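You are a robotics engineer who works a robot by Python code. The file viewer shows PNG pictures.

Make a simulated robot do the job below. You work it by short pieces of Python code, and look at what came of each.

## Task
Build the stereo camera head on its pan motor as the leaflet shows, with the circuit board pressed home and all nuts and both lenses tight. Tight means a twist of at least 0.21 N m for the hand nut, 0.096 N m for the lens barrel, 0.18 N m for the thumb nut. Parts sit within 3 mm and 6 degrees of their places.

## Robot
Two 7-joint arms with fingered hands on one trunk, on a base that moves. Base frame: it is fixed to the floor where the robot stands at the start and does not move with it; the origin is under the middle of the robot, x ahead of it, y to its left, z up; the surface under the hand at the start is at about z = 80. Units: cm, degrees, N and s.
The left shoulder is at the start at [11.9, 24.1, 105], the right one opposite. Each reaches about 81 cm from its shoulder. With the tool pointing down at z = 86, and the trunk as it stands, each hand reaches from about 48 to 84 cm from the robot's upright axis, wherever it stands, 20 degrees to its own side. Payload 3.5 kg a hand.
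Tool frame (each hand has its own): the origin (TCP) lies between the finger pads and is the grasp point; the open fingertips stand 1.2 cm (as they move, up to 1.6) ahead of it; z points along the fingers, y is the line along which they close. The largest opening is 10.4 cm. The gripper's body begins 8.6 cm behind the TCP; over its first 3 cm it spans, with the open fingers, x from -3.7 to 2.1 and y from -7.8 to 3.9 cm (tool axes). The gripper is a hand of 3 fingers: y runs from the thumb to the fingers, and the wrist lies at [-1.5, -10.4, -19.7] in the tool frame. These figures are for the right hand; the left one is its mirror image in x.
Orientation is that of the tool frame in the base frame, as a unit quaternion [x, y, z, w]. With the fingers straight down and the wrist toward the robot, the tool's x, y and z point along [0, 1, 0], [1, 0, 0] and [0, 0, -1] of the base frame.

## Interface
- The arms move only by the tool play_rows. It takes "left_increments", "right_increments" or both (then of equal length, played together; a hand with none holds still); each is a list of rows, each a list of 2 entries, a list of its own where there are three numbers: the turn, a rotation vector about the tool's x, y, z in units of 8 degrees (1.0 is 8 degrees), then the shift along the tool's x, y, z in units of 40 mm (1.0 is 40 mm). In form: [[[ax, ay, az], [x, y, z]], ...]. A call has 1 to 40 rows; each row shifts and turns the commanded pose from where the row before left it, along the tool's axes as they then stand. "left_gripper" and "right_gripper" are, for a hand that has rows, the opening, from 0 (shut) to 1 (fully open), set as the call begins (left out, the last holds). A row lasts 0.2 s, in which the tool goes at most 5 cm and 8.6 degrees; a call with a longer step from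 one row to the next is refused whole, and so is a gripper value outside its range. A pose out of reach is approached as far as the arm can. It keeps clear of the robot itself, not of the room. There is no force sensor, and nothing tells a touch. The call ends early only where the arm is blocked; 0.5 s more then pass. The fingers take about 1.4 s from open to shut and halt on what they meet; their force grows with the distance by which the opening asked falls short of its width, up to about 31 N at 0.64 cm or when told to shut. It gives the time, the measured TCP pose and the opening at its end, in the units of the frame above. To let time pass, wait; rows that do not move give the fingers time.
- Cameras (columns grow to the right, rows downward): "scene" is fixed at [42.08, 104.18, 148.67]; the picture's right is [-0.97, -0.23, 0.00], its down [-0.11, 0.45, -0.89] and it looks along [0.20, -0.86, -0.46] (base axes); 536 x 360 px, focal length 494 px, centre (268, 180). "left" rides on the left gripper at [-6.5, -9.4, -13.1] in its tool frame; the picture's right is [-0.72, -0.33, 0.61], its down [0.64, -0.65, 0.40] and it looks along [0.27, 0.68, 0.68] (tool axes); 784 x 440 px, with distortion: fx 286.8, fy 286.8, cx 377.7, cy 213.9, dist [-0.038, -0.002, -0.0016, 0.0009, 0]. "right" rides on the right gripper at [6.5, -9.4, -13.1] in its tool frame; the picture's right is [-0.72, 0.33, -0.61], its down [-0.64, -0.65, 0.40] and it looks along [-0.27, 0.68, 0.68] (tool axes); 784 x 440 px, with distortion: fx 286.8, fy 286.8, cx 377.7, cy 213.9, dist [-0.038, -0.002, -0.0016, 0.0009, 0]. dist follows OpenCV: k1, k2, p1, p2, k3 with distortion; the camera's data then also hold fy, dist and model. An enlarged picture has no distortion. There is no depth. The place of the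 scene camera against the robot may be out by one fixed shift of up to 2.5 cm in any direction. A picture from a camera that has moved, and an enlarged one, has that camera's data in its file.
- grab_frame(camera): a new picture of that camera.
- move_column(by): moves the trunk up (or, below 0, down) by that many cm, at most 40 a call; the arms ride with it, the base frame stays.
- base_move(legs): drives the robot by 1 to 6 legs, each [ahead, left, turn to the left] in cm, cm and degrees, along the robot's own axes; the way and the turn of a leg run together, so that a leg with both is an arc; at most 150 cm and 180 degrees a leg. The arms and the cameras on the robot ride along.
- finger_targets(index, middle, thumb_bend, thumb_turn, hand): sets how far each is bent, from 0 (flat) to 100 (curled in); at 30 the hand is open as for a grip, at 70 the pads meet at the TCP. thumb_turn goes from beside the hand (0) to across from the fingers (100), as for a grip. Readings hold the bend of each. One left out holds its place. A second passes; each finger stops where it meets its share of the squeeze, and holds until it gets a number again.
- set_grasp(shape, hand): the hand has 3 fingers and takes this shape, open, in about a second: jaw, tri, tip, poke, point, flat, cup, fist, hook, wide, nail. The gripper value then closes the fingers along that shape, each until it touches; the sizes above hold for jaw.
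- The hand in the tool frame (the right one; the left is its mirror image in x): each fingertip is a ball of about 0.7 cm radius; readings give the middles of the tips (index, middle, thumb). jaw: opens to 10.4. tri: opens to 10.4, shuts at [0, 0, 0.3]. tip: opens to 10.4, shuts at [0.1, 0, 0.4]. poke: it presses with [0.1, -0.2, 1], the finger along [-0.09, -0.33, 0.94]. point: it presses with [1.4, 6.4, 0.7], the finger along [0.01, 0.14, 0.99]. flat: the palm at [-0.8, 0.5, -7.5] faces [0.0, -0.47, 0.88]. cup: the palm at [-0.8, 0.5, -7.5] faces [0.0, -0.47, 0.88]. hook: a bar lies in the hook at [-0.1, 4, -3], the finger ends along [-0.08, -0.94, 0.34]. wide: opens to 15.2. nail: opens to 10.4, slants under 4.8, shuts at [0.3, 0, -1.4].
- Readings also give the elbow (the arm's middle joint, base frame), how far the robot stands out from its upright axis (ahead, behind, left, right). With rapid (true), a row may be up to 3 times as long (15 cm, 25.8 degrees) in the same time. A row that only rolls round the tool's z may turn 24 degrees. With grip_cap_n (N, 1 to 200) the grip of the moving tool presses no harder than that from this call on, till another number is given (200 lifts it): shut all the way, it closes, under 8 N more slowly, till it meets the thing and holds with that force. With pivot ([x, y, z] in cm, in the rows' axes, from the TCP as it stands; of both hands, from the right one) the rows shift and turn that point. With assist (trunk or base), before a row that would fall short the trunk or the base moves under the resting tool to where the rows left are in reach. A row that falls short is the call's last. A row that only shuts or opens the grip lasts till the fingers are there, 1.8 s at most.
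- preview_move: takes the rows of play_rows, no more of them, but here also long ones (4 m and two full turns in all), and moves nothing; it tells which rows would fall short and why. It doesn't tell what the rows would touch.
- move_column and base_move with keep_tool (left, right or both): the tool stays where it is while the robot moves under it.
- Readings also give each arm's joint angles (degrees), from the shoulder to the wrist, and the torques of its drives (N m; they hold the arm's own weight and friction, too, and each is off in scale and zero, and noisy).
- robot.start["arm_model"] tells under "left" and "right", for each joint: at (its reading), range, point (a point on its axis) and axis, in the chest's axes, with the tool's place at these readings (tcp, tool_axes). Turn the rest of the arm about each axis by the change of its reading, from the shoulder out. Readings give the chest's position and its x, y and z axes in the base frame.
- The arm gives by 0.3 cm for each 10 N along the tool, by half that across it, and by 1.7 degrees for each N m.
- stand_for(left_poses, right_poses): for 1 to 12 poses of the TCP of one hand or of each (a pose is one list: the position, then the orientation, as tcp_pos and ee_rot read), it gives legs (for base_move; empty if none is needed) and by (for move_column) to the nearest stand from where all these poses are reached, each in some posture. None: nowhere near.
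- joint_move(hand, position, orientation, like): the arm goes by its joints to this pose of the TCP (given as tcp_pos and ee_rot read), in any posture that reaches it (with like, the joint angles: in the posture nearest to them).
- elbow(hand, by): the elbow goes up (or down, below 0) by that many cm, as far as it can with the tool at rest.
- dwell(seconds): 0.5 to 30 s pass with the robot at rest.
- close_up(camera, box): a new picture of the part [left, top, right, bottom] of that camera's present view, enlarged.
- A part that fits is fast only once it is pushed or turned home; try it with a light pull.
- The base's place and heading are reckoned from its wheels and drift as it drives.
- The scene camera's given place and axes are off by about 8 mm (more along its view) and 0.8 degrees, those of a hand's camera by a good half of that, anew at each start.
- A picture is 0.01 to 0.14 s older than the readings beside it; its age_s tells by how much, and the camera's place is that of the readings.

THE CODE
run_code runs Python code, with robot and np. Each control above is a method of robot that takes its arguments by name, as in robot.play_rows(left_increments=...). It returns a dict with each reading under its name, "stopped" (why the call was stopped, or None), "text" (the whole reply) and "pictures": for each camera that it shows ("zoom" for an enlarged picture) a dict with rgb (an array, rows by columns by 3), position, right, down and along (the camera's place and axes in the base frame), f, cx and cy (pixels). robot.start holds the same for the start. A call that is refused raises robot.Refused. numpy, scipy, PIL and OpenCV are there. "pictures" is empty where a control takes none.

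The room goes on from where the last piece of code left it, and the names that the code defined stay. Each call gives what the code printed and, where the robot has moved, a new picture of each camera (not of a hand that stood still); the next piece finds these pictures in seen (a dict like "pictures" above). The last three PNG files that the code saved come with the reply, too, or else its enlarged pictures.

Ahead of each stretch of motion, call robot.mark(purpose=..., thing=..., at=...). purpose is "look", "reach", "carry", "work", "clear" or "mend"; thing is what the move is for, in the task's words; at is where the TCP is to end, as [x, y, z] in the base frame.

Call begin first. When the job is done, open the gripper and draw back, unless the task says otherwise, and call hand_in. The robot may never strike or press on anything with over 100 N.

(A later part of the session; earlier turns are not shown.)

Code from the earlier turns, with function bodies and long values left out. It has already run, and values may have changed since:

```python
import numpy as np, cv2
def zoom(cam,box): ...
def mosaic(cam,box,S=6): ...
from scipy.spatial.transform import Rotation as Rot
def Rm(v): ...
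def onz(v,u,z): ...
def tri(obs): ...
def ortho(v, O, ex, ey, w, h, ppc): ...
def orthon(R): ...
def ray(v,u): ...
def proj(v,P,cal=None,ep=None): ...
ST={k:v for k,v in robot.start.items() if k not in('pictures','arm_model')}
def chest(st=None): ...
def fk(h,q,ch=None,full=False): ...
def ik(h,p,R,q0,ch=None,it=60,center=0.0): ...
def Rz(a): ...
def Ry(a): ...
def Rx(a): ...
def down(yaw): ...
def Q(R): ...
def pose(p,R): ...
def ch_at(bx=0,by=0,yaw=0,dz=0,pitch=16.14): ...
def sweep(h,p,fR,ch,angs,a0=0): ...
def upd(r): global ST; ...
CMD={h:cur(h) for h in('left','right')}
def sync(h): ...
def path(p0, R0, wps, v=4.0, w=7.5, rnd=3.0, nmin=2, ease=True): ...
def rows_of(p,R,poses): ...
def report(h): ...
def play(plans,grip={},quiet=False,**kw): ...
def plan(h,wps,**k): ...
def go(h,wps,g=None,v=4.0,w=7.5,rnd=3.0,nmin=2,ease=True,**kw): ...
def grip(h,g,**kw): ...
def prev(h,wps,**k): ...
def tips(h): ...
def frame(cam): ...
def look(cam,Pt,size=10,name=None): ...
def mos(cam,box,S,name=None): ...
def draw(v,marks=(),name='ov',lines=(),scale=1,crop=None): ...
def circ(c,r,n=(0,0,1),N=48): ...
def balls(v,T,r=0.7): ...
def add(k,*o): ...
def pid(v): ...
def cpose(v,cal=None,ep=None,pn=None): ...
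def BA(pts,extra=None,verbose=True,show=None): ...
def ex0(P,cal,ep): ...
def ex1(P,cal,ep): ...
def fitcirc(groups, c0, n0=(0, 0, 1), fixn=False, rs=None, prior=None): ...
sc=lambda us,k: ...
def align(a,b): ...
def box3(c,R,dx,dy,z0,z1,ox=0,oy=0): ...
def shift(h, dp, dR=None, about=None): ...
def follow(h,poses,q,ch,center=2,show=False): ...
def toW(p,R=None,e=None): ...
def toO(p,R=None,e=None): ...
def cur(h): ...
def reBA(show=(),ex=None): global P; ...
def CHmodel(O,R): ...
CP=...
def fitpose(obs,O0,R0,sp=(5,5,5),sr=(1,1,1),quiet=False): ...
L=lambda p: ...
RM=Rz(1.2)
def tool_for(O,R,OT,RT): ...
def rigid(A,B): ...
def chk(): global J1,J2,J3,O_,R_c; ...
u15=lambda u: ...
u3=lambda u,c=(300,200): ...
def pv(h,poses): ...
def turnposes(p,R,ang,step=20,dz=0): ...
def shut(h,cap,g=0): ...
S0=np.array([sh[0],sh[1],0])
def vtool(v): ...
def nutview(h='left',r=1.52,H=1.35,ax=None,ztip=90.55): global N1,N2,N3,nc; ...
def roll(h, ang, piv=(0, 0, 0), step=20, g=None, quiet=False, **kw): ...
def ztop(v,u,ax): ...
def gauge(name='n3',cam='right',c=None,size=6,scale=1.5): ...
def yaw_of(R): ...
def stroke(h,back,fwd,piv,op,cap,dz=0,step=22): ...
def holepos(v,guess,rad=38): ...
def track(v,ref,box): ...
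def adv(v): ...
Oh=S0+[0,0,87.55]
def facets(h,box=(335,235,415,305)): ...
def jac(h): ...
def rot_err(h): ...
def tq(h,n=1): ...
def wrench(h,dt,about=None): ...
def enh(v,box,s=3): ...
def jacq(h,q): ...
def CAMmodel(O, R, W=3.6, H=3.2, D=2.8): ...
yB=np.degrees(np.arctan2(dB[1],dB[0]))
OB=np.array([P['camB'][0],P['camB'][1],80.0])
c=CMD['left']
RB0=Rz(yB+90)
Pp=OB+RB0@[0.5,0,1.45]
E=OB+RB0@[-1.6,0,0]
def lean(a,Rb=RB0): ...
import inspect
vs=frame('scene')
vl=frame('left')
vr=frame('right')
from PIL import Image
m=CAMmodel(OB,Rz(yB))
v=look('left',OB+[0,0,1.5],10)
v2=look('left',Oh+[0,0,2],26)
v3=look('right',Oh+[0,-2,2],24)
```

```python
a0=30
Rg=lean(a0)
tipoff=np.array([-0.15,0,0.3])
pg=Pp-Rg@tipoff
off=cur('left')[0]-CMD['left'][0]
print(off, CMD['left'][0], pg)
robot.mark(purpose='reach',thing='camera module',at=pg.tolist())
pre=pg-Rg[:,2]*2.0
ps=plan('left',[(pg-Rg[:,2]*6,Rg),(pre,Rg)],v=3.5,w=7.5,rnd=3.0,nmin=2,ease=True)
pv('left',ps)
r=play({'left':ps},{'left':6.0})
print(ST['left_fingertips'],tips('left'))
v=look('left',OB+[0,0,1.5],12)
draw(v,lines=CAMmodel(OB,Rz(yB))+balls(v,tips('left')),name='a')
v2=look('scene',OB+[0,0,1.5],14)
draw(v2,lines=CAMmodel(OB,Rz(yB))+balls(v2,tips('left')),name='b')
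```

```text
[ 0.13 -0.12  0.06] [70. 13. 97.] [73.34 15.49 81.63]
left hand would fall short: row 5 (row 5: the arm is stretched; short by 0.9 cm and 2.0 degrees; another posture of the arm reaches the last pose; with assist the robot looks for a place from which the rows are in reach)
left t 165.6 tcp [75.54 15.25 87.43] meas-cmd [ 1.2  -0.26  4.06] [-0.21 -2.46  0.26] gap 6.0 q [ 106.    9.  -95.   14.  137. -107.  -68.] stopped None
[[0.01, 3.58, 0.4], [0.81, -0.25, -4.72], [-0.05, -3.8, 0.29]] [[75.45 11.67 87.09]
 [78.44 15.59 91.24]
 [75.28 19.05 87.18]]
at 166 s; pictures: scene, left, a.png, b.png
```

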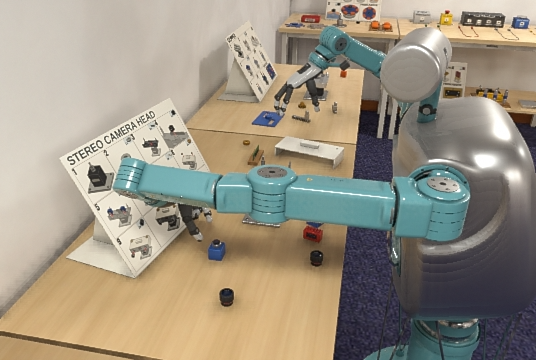

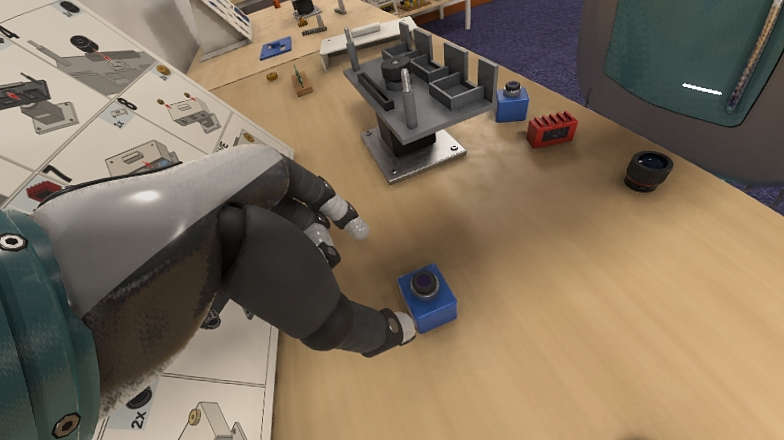

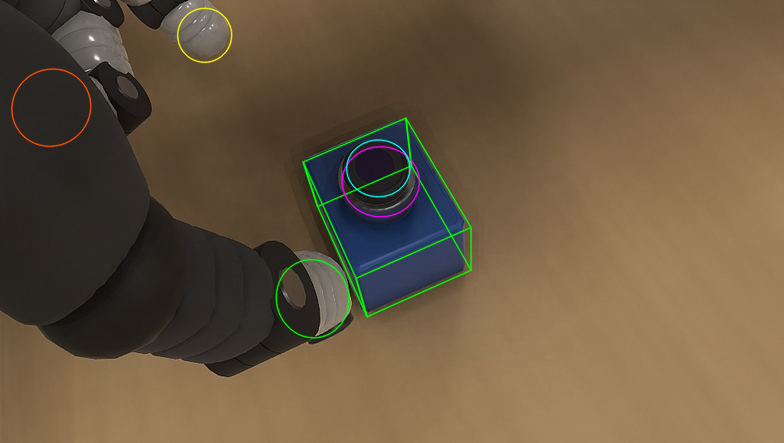

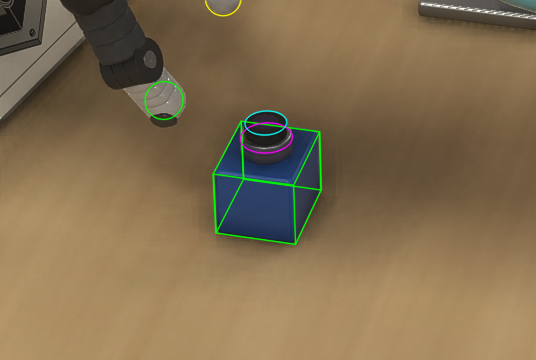

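```python
print(r['text'][:1500])
sync('left')
for a in [30,27,24,20,15]:
    Rg=lean(a);pg=Pp-Rg@tipoff
    ps=plan('left',[(pg,Rg)],v=2.5,w=7.5)
    print(a,end=' ');pv('left',ps)
print(ST.keys())
```

```text
time: 165.6
left_tcp_pos: [75.47, 15.39, 87.43]
left_ee_rot: [0.971, 0.011, -0.238, 0.005]
left_finger_gap: 6.0
left_shape: tip
left_bend: [47.0, 93.0, 46.0, 100.0]
left_fingertips: [[0.01, 3.58, 0.4], [0.81, -0.25, -4.72], [-0.05, -3.8, 0.29]]
left_joint angles: [106.4, 8.6, -95.3, 13.7, 137.3, -106.6, -68.3]
left_joint torques: [15.35, 0.23, 2.04, -0.17, 0.43, -0.38, -0.1]
left_elbow: [57.35, 25.9, 104.53]
left hand out of reach, approached as far as the arm can: row 5 (row 5: the arm is stretched; short by 0.9 cm and 2.0 degrees)
right_tcp_pos: [62.12, -32.65, 100.1]
right_ee_rot: [0.514, 0.858, -0.003, -0.001]
right_finger_gap: 9.8
right_shape: jaw
right_bend: [31.0, 31.0, 33.0, 97.0]
right_fingertips: [[0.55, 5.57, 0.44], [-1.09, 5.77, 0.33], [0.1, -5.81, 0.15]]
right_joint angles: [111.7, 82.5, -63.4, 120.9, 99.4, -80.8, 13.4]
right_joint torques: [6.29, 0.93, 4.65, -0.8, -0.05, 0.72, 0.13]
right_elbow: [33.91, -53.51, 106.72]
left joints allow a turn about the tool's z of: [0.0, 0.0]
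trunk travel left (down, up): [-14.6, 60.8]
robot x, y, heading: [15.25, 0.11, -0.1]
stands out: [75.0, 24.0, 32.9, 60.3]
chest position: [25.53, -0.06, 105.29]
chest axes: [[0.9597, 0.0003, -0.2812], [-0.0003, 1.0, -0.0001], [0.2812, 0.0002, 0.9597]]
30 every row is in reach
27 every row is in reach
24 every row is in reach
20 every row is in reach
15 every row is in reach
dict_keys(['stopped', 'text', 'time', 'left_tcp_pos', 'left_ee_rot', 'left_finger_gap', 'left_shape', 'left_bend', 'left_fingertips', 'left_joint angles', 'left_joint torques', 'left_elbow', 'right_tcp_pos', 'right_ee_rot', 'right_finger_gap', 'right_shape', 'right_bend', 'right_fingertips', 'right_joint angles', 'right_joint torques', 'right_elbow', 'trunk travel left (down, up)', 'robot x, y, heading', 'stands out', 'chest position', 'chest axes', "right joints allow a turn about the tool's z of", "left joints allow a turn about the tool's z of", 'left hand out of reach, approached as far as the arm can'])
at 166 s; pictures: scene
```

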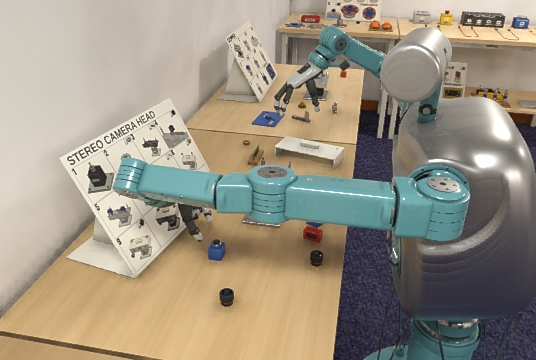

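```python
def gop(h,wps,g=None,**k):
    kw={x:k.pop(x) for x in list(k) if x in('grip_cap_n','assist')}
    ps=plan(h,wps,**k)
    t=robot.preview_move(**{h+'_increments':rows_of(*CMD[h],ps)[:40]})['text'].split('\n')[0]
    if 'every row is in reach' not in t:
        print('NOT MOVED:',t);raise RuntimeError('reach')
    return play({h:ps},{h:g},**kw)
a0=28
Rg=lean(a0);pg=Pp-Rg@tipoff
gop('left',[(pg,Rg)],v=2.2)
print(ST['left_fingertips'],tips('left'))
v=look('left',OB+[0,0,1.5],10)
draw(v,lines=CAMmodel(OB,Rz(yB))+balls(v,tips('left')),name='a')
v2=look('scene',OB+[0,0,1.5],10)
draw(v2,lines=CAMmodel(OB,Rz(yB))+balls(v2,tips('left')),name='b')
```

```text
left t 166.9 tcp [73.42 15.59 81.87] meas-cmd [0.09 0.1  0.23] [ 0.03  0.24 -0.05] gap 6.0 q [103.  20. -98.  38. 139. -94. -64.] stopped None
[[-0.01, 3.76, 0.41], [0.81, -0.25, -4.72], [-0.05, -3.8, 0.29]] [[73.29 11.82 81.51]
 [76.37 15.89 85.65]
 [73.18 19.38 81.64]]
at 167 s; pictures: scene, left, a.png, b.png
```

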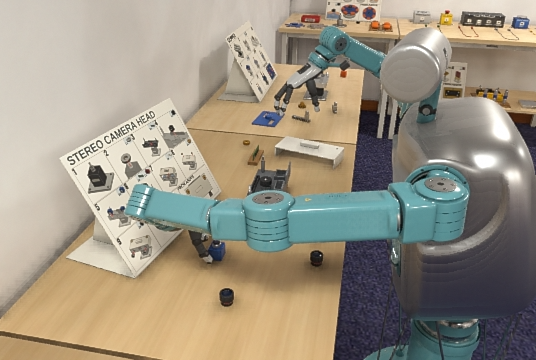

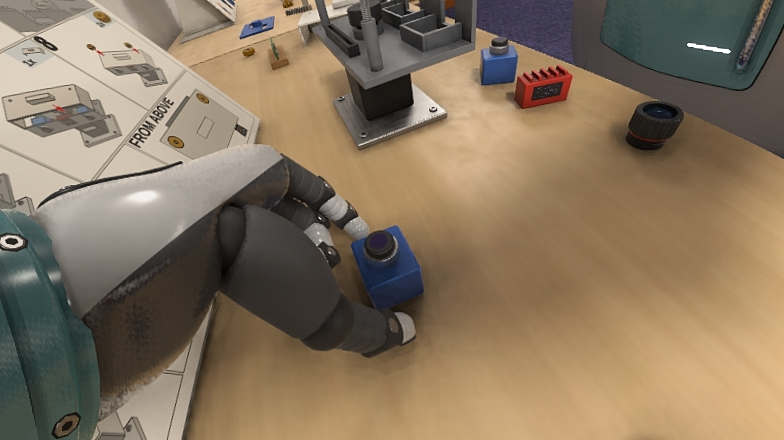

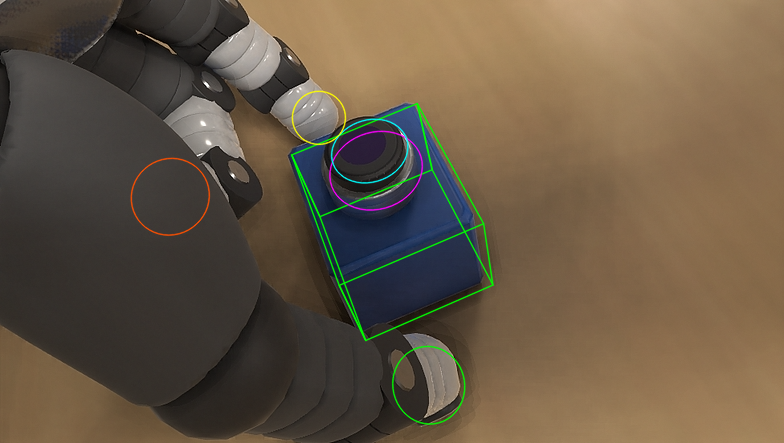

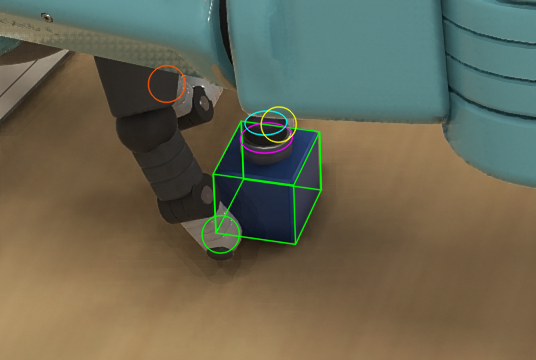

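```python
g=shut('left',10);T=tips('left');print(g,T)
M=(T[0]+T[2])/2;print('mid',M,'rel',RB0.T@(M-OB))
v=look('left',OB+[0,0,1.5],10)
draw(v,lines=CAMmodel(OB,Rz(yB))+balls(v,tips('left')),name='a')
v2=look('scene',OB+[0,0,1.5],10)
draw(v2,lines=CAMmodel(OB,Rz(yB))+balls(v2,tips('left')),name='b')
cp,cR=CMD['left']
tm=(np.array(ST['left_fingertips'])[0]+np.array(ST['left_fingertips'])[2])/2
Mc=cp+cR@tm
def tipover(n=15,hand_rot=76):
    k=np.arange(n)+1.0;wt=np.minimum(1,np.minimum(k,n+1-k)/2.5);s=np.cumsum(wt)/wt.sum()
    ps=[]
    for x in s:
        th=90*x
        # the hand follows the part, and lags behind it over the last part
        hr=th if th<60 else 60+(th-60)*(hand_rot-60)/30
        Rm=RB0@Ry(-th)@RB0.T;Rh=RB0@Ry(-hr)@RB0.T@cR
        lift=0.35*np.sin(np.pi*min(1,x*1.25))**0.5 if x<0.8 else 0
        m=E+Rm@(M-E)+(Mc-M)+[0,0,lift]
        ps.append((m-Rh@tm,Rh))
    return ps
ps=tipover();pv('left',ps)
print(np.array([p for p,_ in ps]))
```

```text
left t 168.7 tcp [73.43 15.58 81.89] meas-cmd [0.1  0.09 0.25] [ 0.03  0.24 -0.05] gap 2.94 q [103.  20. -98.  38. 139. -94. -64.] stopped None
[[0.06, 2.1, 0.44], [0.9, -0.27, -4.82], [-0.01, -2.38, 0.31]]
2.94 [[73.32 13.47 81.47]
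 [76.5  15.9  85.71]
 [73.24 17.95 81.62]]
mid [73.28 15.71 81.55] rel [0.72 0.22 1.55]
every row is in reach
[[73.24 15.49 81.88]
 [73.05 15.49 82.18]
 [72.77 15.48 82.48]
 [72.47 15.48 82.73]
 [72.15 15.47 82.93]
 [71.81 15.46 83.07]
 [71.45 15.46 83.15]
 [71.09 15.45 83.18]
 [70.73 15.44 83.15]
 [70.37 15.44 83.06]
 [70.03 15.43 82.9 ]
 [69.7  15.42 82.66]
 [69.38 15.42 82.52]
 [69.14 15.41 82.38]
 [69.02 15.41 82.3 ]]
at 169 s; pictures: scene, left, a.png, b.png
```

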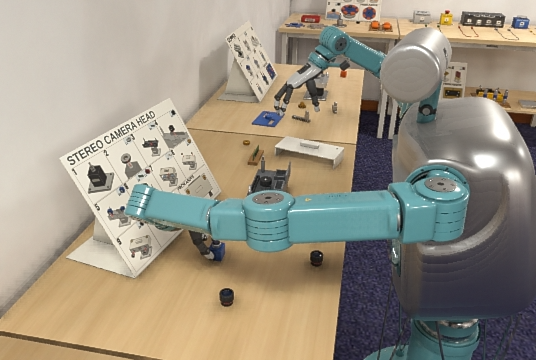

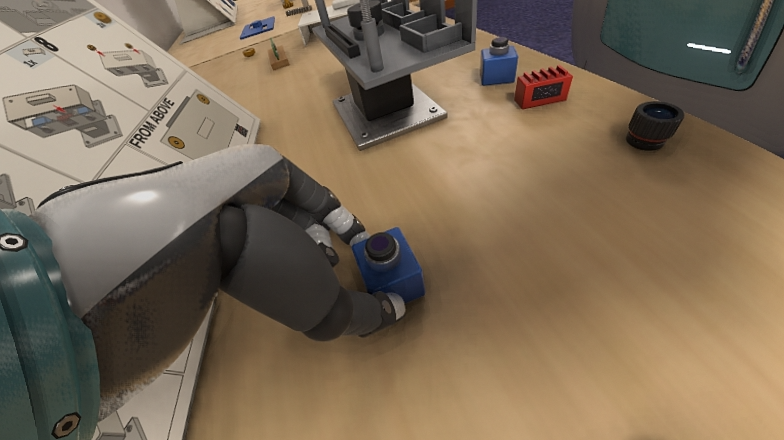

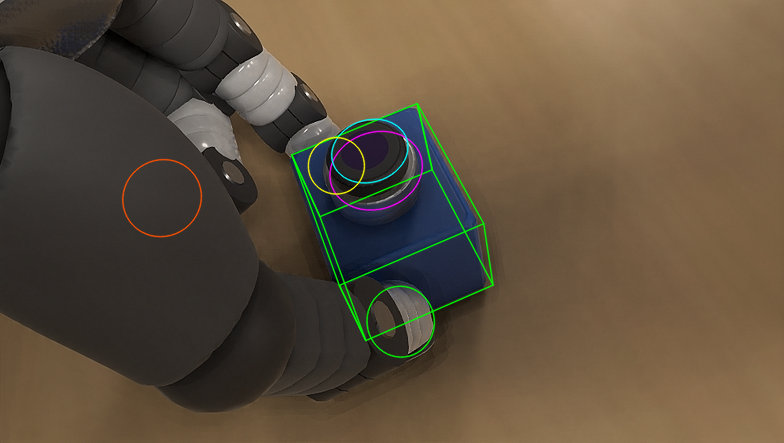

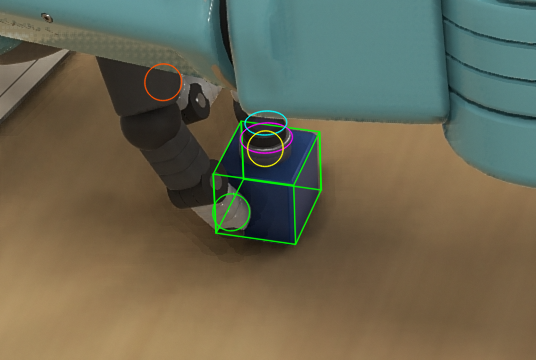

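```python
ps=[(p+np.array([0,0,0.08])*i/14,R) for i,(p,R) in enumerate(ps)]
robot.mark(purpose='work',thing='camera module',at=ps[-1][0].tolist())
play({'left':ps})
T=tips('left');print(ST['left_fingertips'],T)
OB2=E+RB0@[0,0,1.6]+[0,0.2,0];RB2=RB0@Ry(-90)@Rz(-90)
print(RB2)
v=look('left',OB2+[-1.5,0,0],10)
draw(v,lines=CAMmodel(OB2,RB2)+balls(v,tips('left')),name='a')
v2=look('scene',OB2+[-1.5,0,0],10)
draw(v2,lines=CAMmodel(OB2,RB2)+balls(v2,tips('left')),name='b')
```

```text
left t 172.1 tcp [69.13 15.48 82.79] meas-cmd [0.11 0.07 0.41] [ 0.14  0.2  -0.29] gap 2.9 q [ 102.   65. -102.  132.   36.  -31.  -11.] stopped None
[[0.0, 2.02, 0.39], [0.88, -0.16, -5.95], [-0.01, -2.38, 0.31]] [[69.45 13.46 82.52]
 [65.32 15.58 87.44]
 [69.32 17.86 82.58]]
[[ 0.02  0.   -1.  ]
 [-1.    0.   -0.02]
 [ 0.    1.    0.  ]]
at 172 s; pictures: scene, left, a.png, b.png
```

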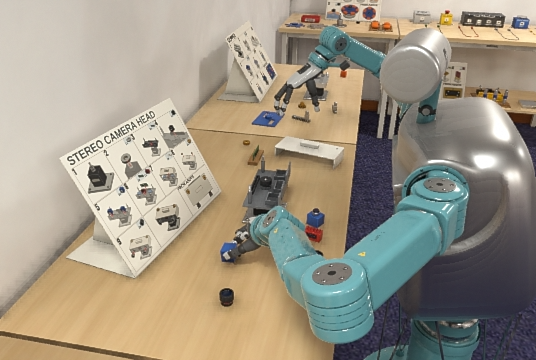

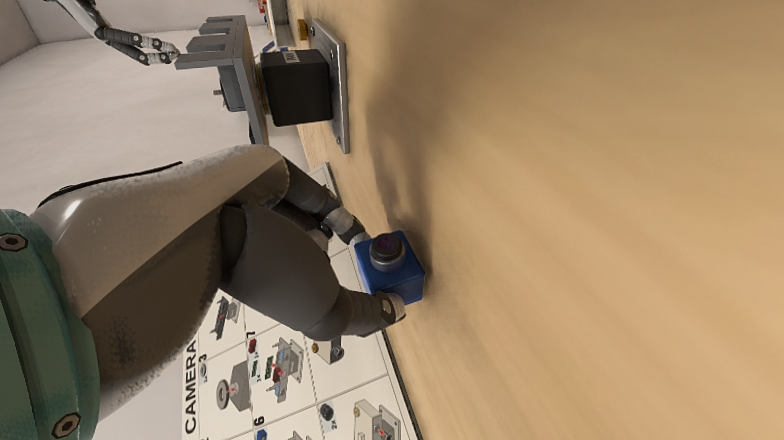

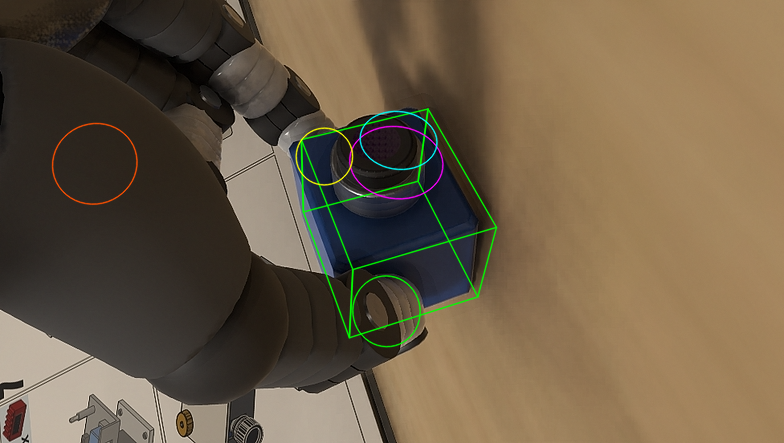

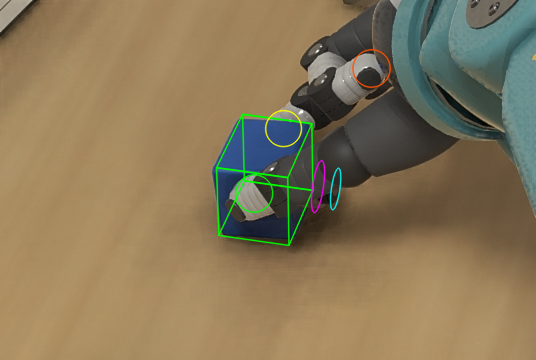

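```python
Rg=lean(0);Pm=OB2+RB0@[-1.35,0,0.85];pg=Pm-Rg@np.array([0,-0.12,0.35])-[0.1,0.05,0.1]
robot.mark(purpose='reach',thing='camera module',at=pg.tolist())
c=CMD['left']
ps=[(c[0]+[0,0,-0.15],c[1]),(c[0]+[0,0,-0.3],c[1]),(c[0]+[0,0,-0.3],c[1])]
ps+=path(*ps[-1],[(pg,Rg)],v=2.5,w=7.5)
pv('left',ps)
play({'left':ps},{'left':4.8})
T=tips('left');print(ST['left_fingertips'],T)
v=look('left',OB2+[-1.5,0,0],10)
draw(v,lines=CAMmodel(OB2,RB2)+balls(v,tips('left')),name='a')
v2=look('scene',OB2+[-1.5,0,0],10)
draw(v2,lines=CAMmodel(OB2,RB2)+balls(v2,tips('left')),name='b')
```

```text
every row is in reach
left t 174.5 tcp [69.63 15.29 82.94] meas-cmd [ 0.12 -0.16  0.24] [ 0.34  0.   -0.3 ] gap 4.7 q [ 114.   47. -104.   95.  123.  -56.  -53.] stopped None
[[-0.03, 3.1, 0.43], [0.89, -0.41, -4.83], [-0.05, -3.26, 0.34]] [[69.64 12.19 82.49]
 [70.52 15.68 87.77]
 [69.54 18.55 82.62]]
at 175 s; pictures: scene, left, a.png, b.png
```

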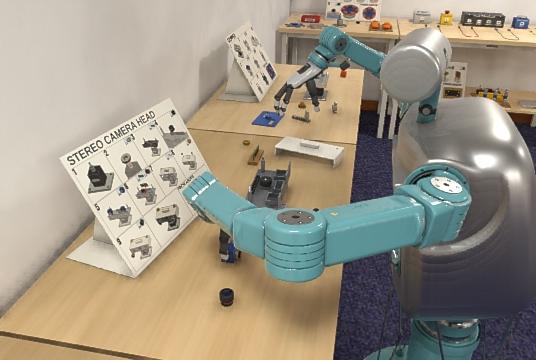

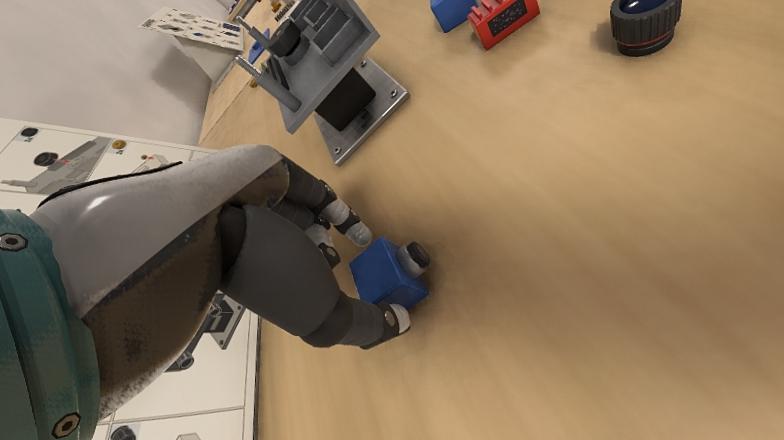

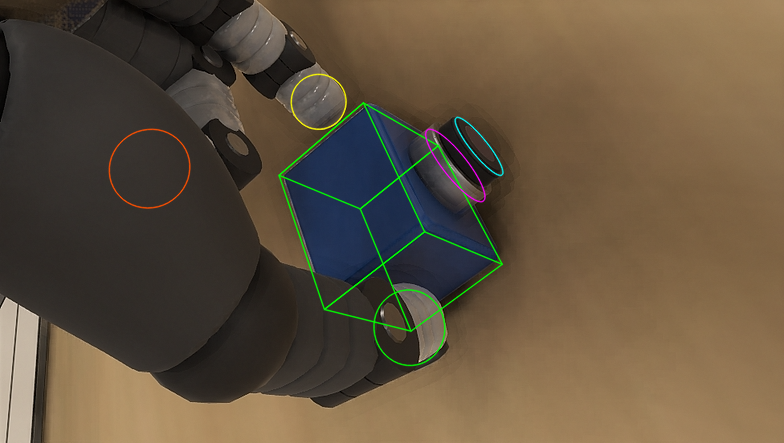

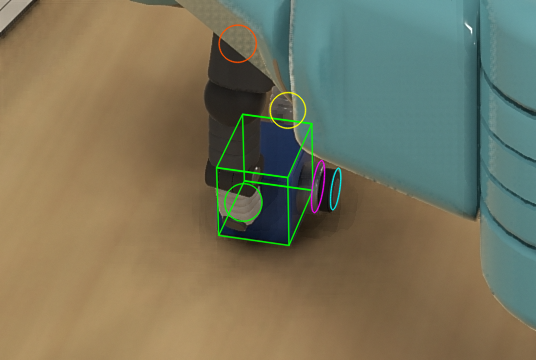

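```python
c=CMD['left']
play({'left':[(c[0]+[0,0.2,-0.12],c[1])]},quiet=True)
g=shut('left',12);T=tips('left');print(g,T)
p,R=cur('left');OT=R.T@(OB2-p);RT=R.T@RB2;print(OT)
RC=RM@Ry(-90)@Rz(-90)
OPl=Oh+RM@[-1.86,6.49,0.48+1.6]
pt,Rt=tool_for(OPl,RC,OT,RT);print(pt,yaw_of(Rt))
robot.mark(purpose='carry',thing='camera module',at=pt.tolist())
hov=pt+[-0.1,0,4.2]
gop('left',[(c[0]+[0,0.2,3.0],None),([hov[0]+1,hov[1]+8,hov[2]+0.3],Rt),(hov,Rt)],v=3.5)
def held(h):
    p,R=cur(h);return p+R@OT,R@RT
O,R=held('left');print(O,ST['left_finger_gap'])
v=look('left',O+[-1.5,0,-2],13)
draw(v,lines=CAMmodel(O,R)+CHmodel(Oh,RM),name='a')
v2=look('scene',O+[-1.5,0,-2],16)
draw(v2,lines=CAMmodel(O,R)+CHmodel(Oh,RM),name='b')
v3=look('right',O+[-1.5,0,-2],13)
draw(v3,lines=CAMmodel(O,R)+CHmodel(Oh,RM),name='c')
```

```text
left t 176.8 tcp [69.67 15.72 82.76] meas-cmd [0.16 0.07 0.18] [ 0.46  0.   -0.3 ] gap 3.19 q [ 114.   47. -104.   95.  123.  -56.  -54.] stopped None
[[0.01, 2.25, 0.44], [0.91, -0.43, -5.27], [0.05, -2.2, 0.29]]
3.19 [[69.71 13.47 82.3 ]
 [70.58 16.12 88.03]
 [69.69 17.92 82.49]]
[1.29 0.1  1.16]
[62.45  1.02 90.79] -89.10117379187598
left t 179.0 tcp [62.33  0.9  95.13] meas-cmd [-0.02 -0.12  0.14] [ 0.23  0.12 -0.26] gap 3.17 q [ 130.   30. -100.  105.  123.  -52.  -22.] stopped None
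[63.62  0.83 93.97] 3.17
at 179 s; pictures: scene, left, a.png, b.png, c.png
```

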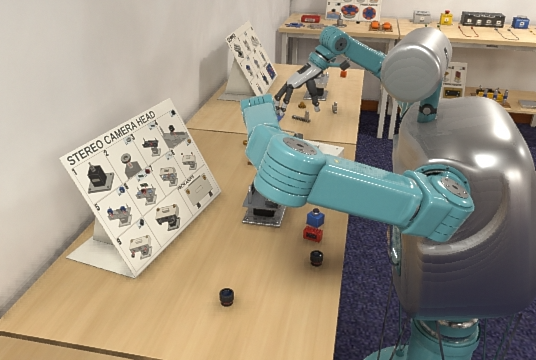

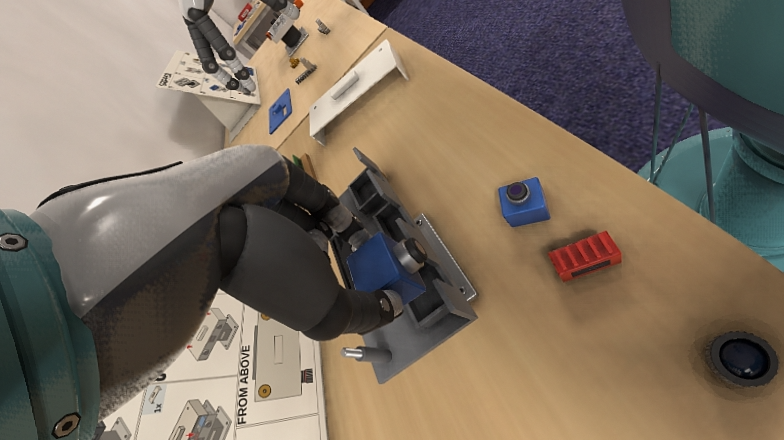

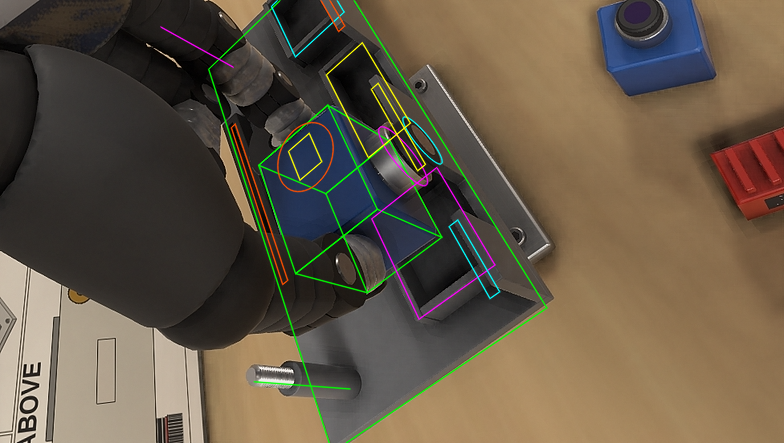

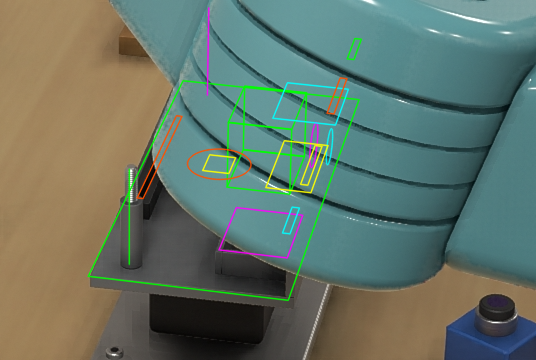

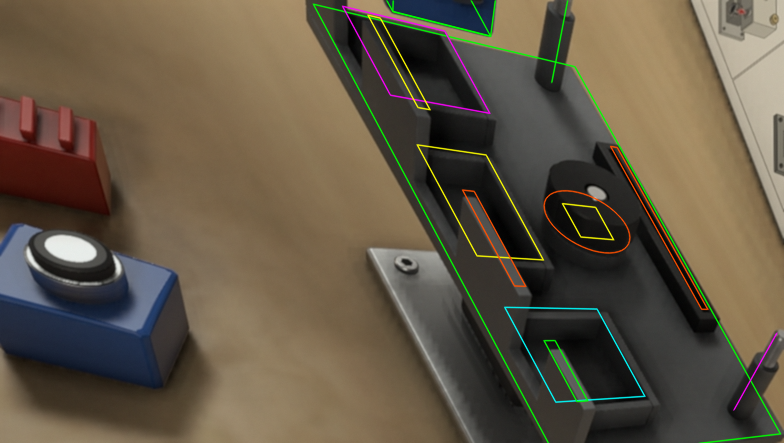

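```python
v=mos('left',[330,215,490,395],6)
print(v['rgb'].shape)
def gam(im,g=0.6): return (255*(im/255.)**g).astype(np.uint8)
def show(v,name,lines=(),marks=(),g=0.6,scale=1,crop=None):
    w=dict(v);w['rgb']=gam(v['rgb'],g);return draw(w,marks=marks,lines=lines,name=name,scale=scale,crop=crop)
show(v,'a')
show(v,'b',lines=CAMmodel(O,R)+CHmodel(Oh,RM))
vr=mos('right',[110,0,290,160],5)
show(vr,'c');
```

```text
(1080, 960, 3)
at 179 s; pictures: a.png, b.png, c.png
```

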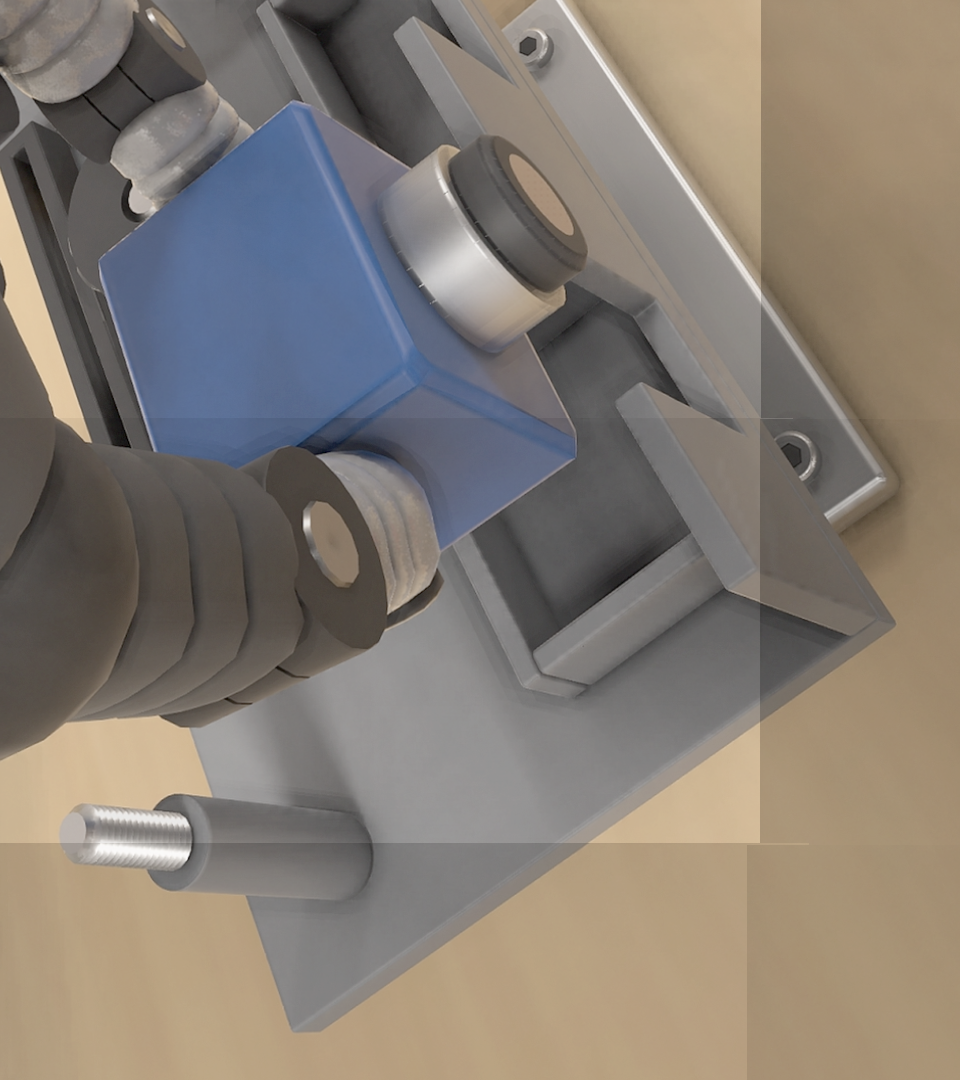

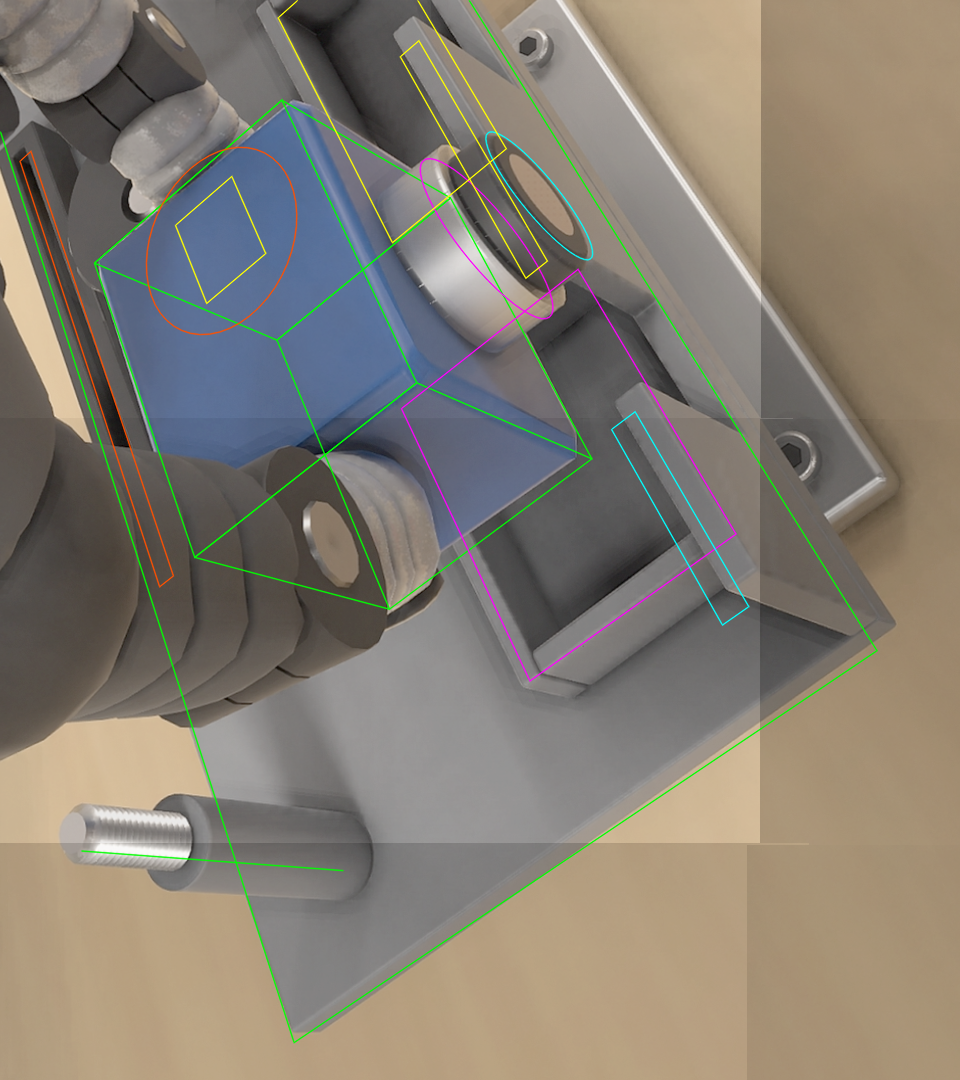

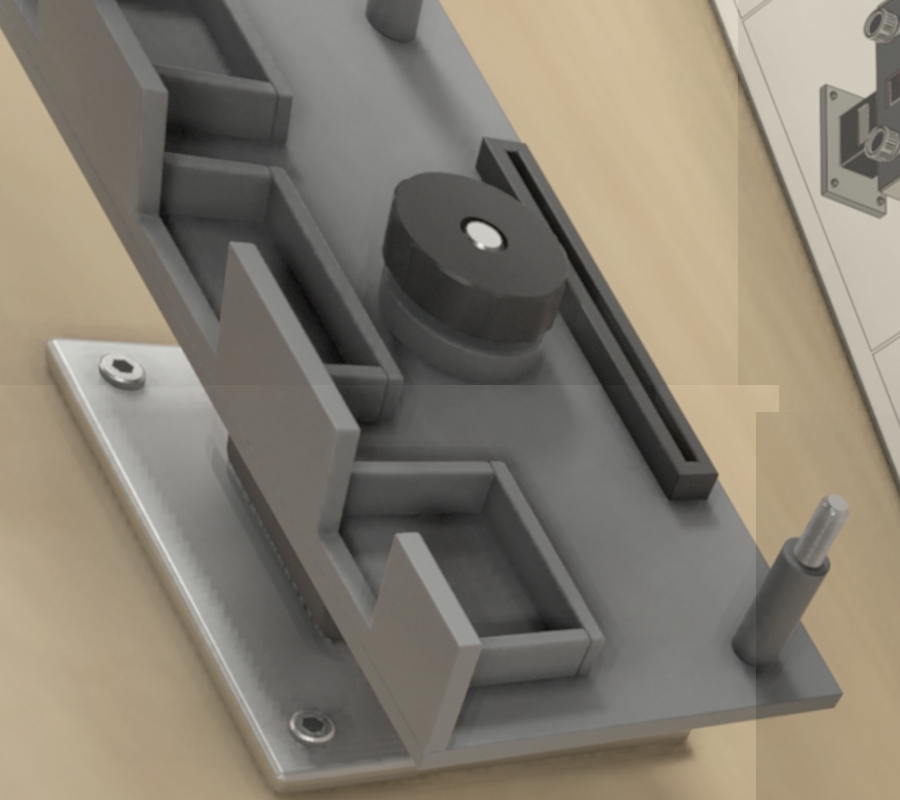

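```python
obsL=[(v,(73,832),(2.35,8.55,5.39)),(v,(293,1031),(3.89,9.9,.48)),(v,(753,569),(-5.12,9.92,3.85)),(v,(729,592),(-4.8,9.92,3.85)),(v,(640,382),(-5.12,7.62,3.85)),(v,(616,402),(-4.8,7.62,3.85)),(v,(415,17),(-5.12,1.64,3.85)),(v,(394,36),(-4.8,1.64,3.85)),(v,(533,652),(-1.72,8.45,1.75)),(v,(895,624),(-5.14,9.92,0))]
obsR=[(vr,(835,503),(2.35,-8.55,5.39)),(vr,(843,692),(3.89,-9.9,.48)),(vr,(461,647),(-5.12,-9.92,3.85)),(vr,(481,645),(-4.8,-9.92,3.85)),(vr,(396,534),(-5.12,-7.62,3.85)),(vr,(337,431),(-5.12,-5.47,3.85)),(vr,(229,242),(-5.12,-1.64,3.85)),(vr,(144,90),(-5.12,1.64,3.85)),(vr,(583,629),(-1.72,-8.45,1.75)),(vr,(493,474),(-1.72,-4.53,1.75))]
OcL,RcL=fitpose(obsL,Oh,RM,sp=(.3,.3,.15),sr=(.005,.005,.05))
OcR,RcR=fitpose(obsR,Oh,RM,sp=(.3,.3,.15),sr=(.005,.005,.05))
OcA,RcA=fitpose(obsL+obsR,Oh,RM,sp=(.3,.3,.15),sr=(.005,.005,.05))
# module: columns W,H,axis ; W axis points to -y
print(R)
pt_,Rt_=vtool(v);Om,Rm=pt_+Rt_@OT,Rt_@RT
obsM=[(v,(299,96),(1.8,1.6,2.8)),(v,(96,258),(1.8,1.6,0)),(v,(418,372),(-1.8,1.6,2.8)),(v,(582,452),(-1.8,-1.6,2.8)),(v,(542,195),(0,0,4.2))]
Om2,Rm2=fitpose(obsM,Om,Rm,sp=(.3,.3,.1),sr=(.02,.02,.03))
print('module in chassis frame',RcL.T@(Om2-OcL),'rot',np.degrees(Rot.from_matrix(RcL.T@Rm2@(Ry(-90)@Rz(-90)).T).as_rotvec()),'prior',RcL.T@(Om-OcL))
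show(v,'b',lines=CAMmodel(Om2,Rm2)+CHmodel(OcL,RcL));
```

```text
O [65.61 -5.57 87.79] ypr [ 2.1  -0.31  0.2 ] res [0.08 0.04 0.02 0.03 0.03 0.02 0.03 0.05 0.06 0.04]
O [65.63 -5.76 87.56] ypr [ 2.53 -0.45 -0.3 ] res [0.05 0.07 0.02 0.01 0.02 0.03 0.05 0.03 0.07 0.15]
O [65.73 -5.67 87.58] ypr [ 2.24 -0.8   0.24] res [0.16 0.09 0.02 0.06 0.03 0.02 0.06 0.05 0.04 0.05 0.07 0.06 0.01 0.01 0.01 0.04 0.06 0.06 0.05 0.18]
[[ 0.02  0.   -1.  ]
 [-1.   -0.   -0.02]
 [-0.    1.    0.  ]]
O [63.64  0.7  93.9 ] ypr [-89.32   0.66  91.55] res [0.11 0.05 0.03 0.07 0.01]
module in chassis frame [-1.7   6.36  6.1 ] rot [ 0.45 -1.26 -1.43] prior [-1.74  6.32  6.23]
at 179 s; pictures: b.png
```

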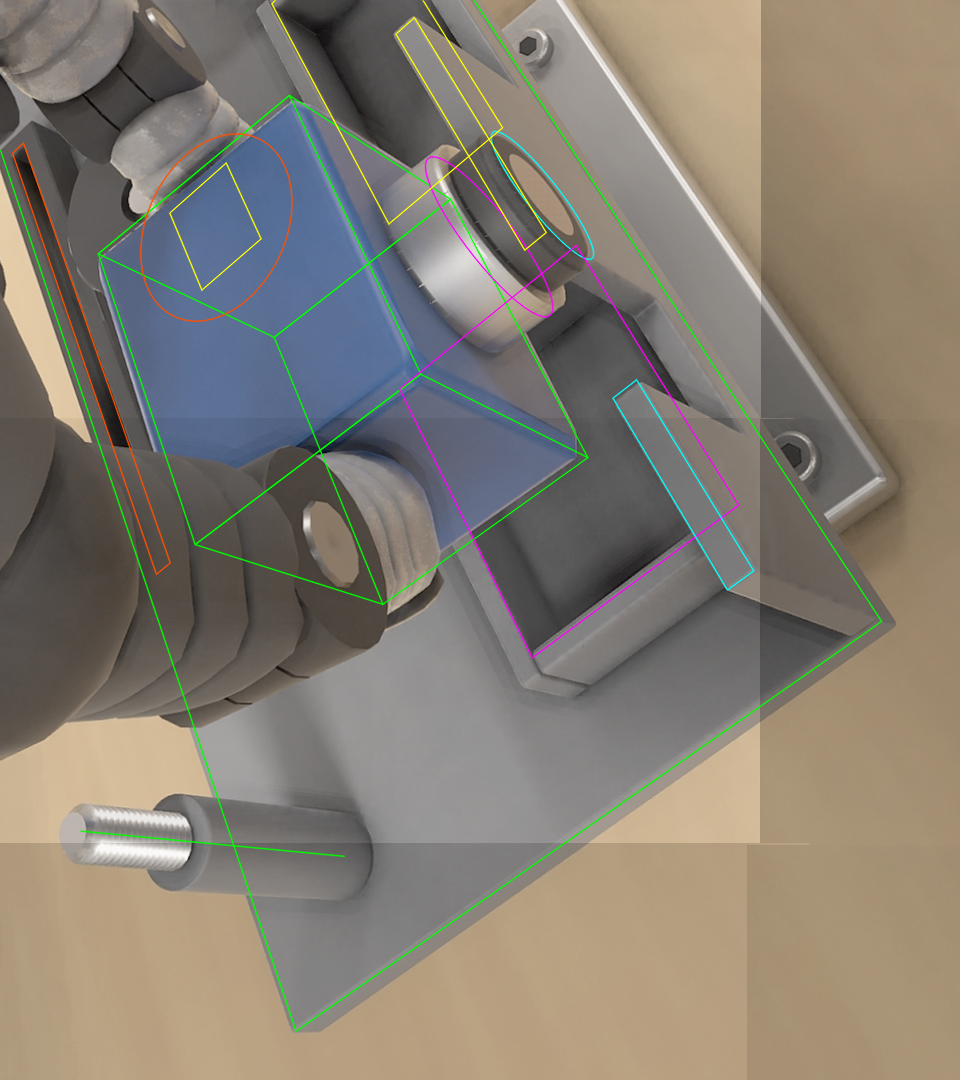

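```python
Oh=np.array([65.70,-5.60,87.60]);RM=Rz(2.2)
O,R=held('left')
tgt=shift('left',RM@[-0.05,0.14,-2.2],Rz(1.3),about=O+R[:,2]*1.4)
gop('left',[tgt],v=1.2)
O,R=held('left');print('in chassis',RM.T@(O-Oh),ST['left_finger_gap'])
v=mos('left',[330,215,490,395],6)
show(v,'a')
show(v,'b',lines=CAMmodel(O,R)+CHmodel(Oh,RM))
vr=look('right',O+[-1.5,0,-1],9)
show(vr,'c',lines=CAMmodel(O,R)+CHmodel(Oh,RM));
```

```text
left t 179.9 tcp [62.35  1.07 93.03] meas-cmd [ 0.06 -0.09  0.24] [ 0.12 -0.12 -0.53] gap 3.17 q [ 130.   31. -103.  108.  121.  -49.  -20.] stopped None
in chassis [-1.8   6.69  4.27] 3.17
Traceback (most recent call last):
  File "code14", line 11, in draw
    cv2.polylines(im,[np.round(f(l)*16).astype(np.int32)],False,cols[i%5],1,cv2.LINE_AA,4)
                               ~^^^
  File "code14", line 6, in <lambda>
    f=lambda P:(proj(v,P)+.5)*scale-.5
                ~~~~^^^^^
  File "code7", line 23, in proj
    o,R=cpose(v,cal,ep)
        ~~~~~^^^^^^^^^^
  File "code16", line 15, in cpose
    if '_R' not in v: v['_R']=orthon(Rm(v));v['_id']=pid(v)
                                     ~~^^^
TypeError: 'numpy.ndarray' object is not callable
at 180 s; pictures: scene, left, a.png
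```

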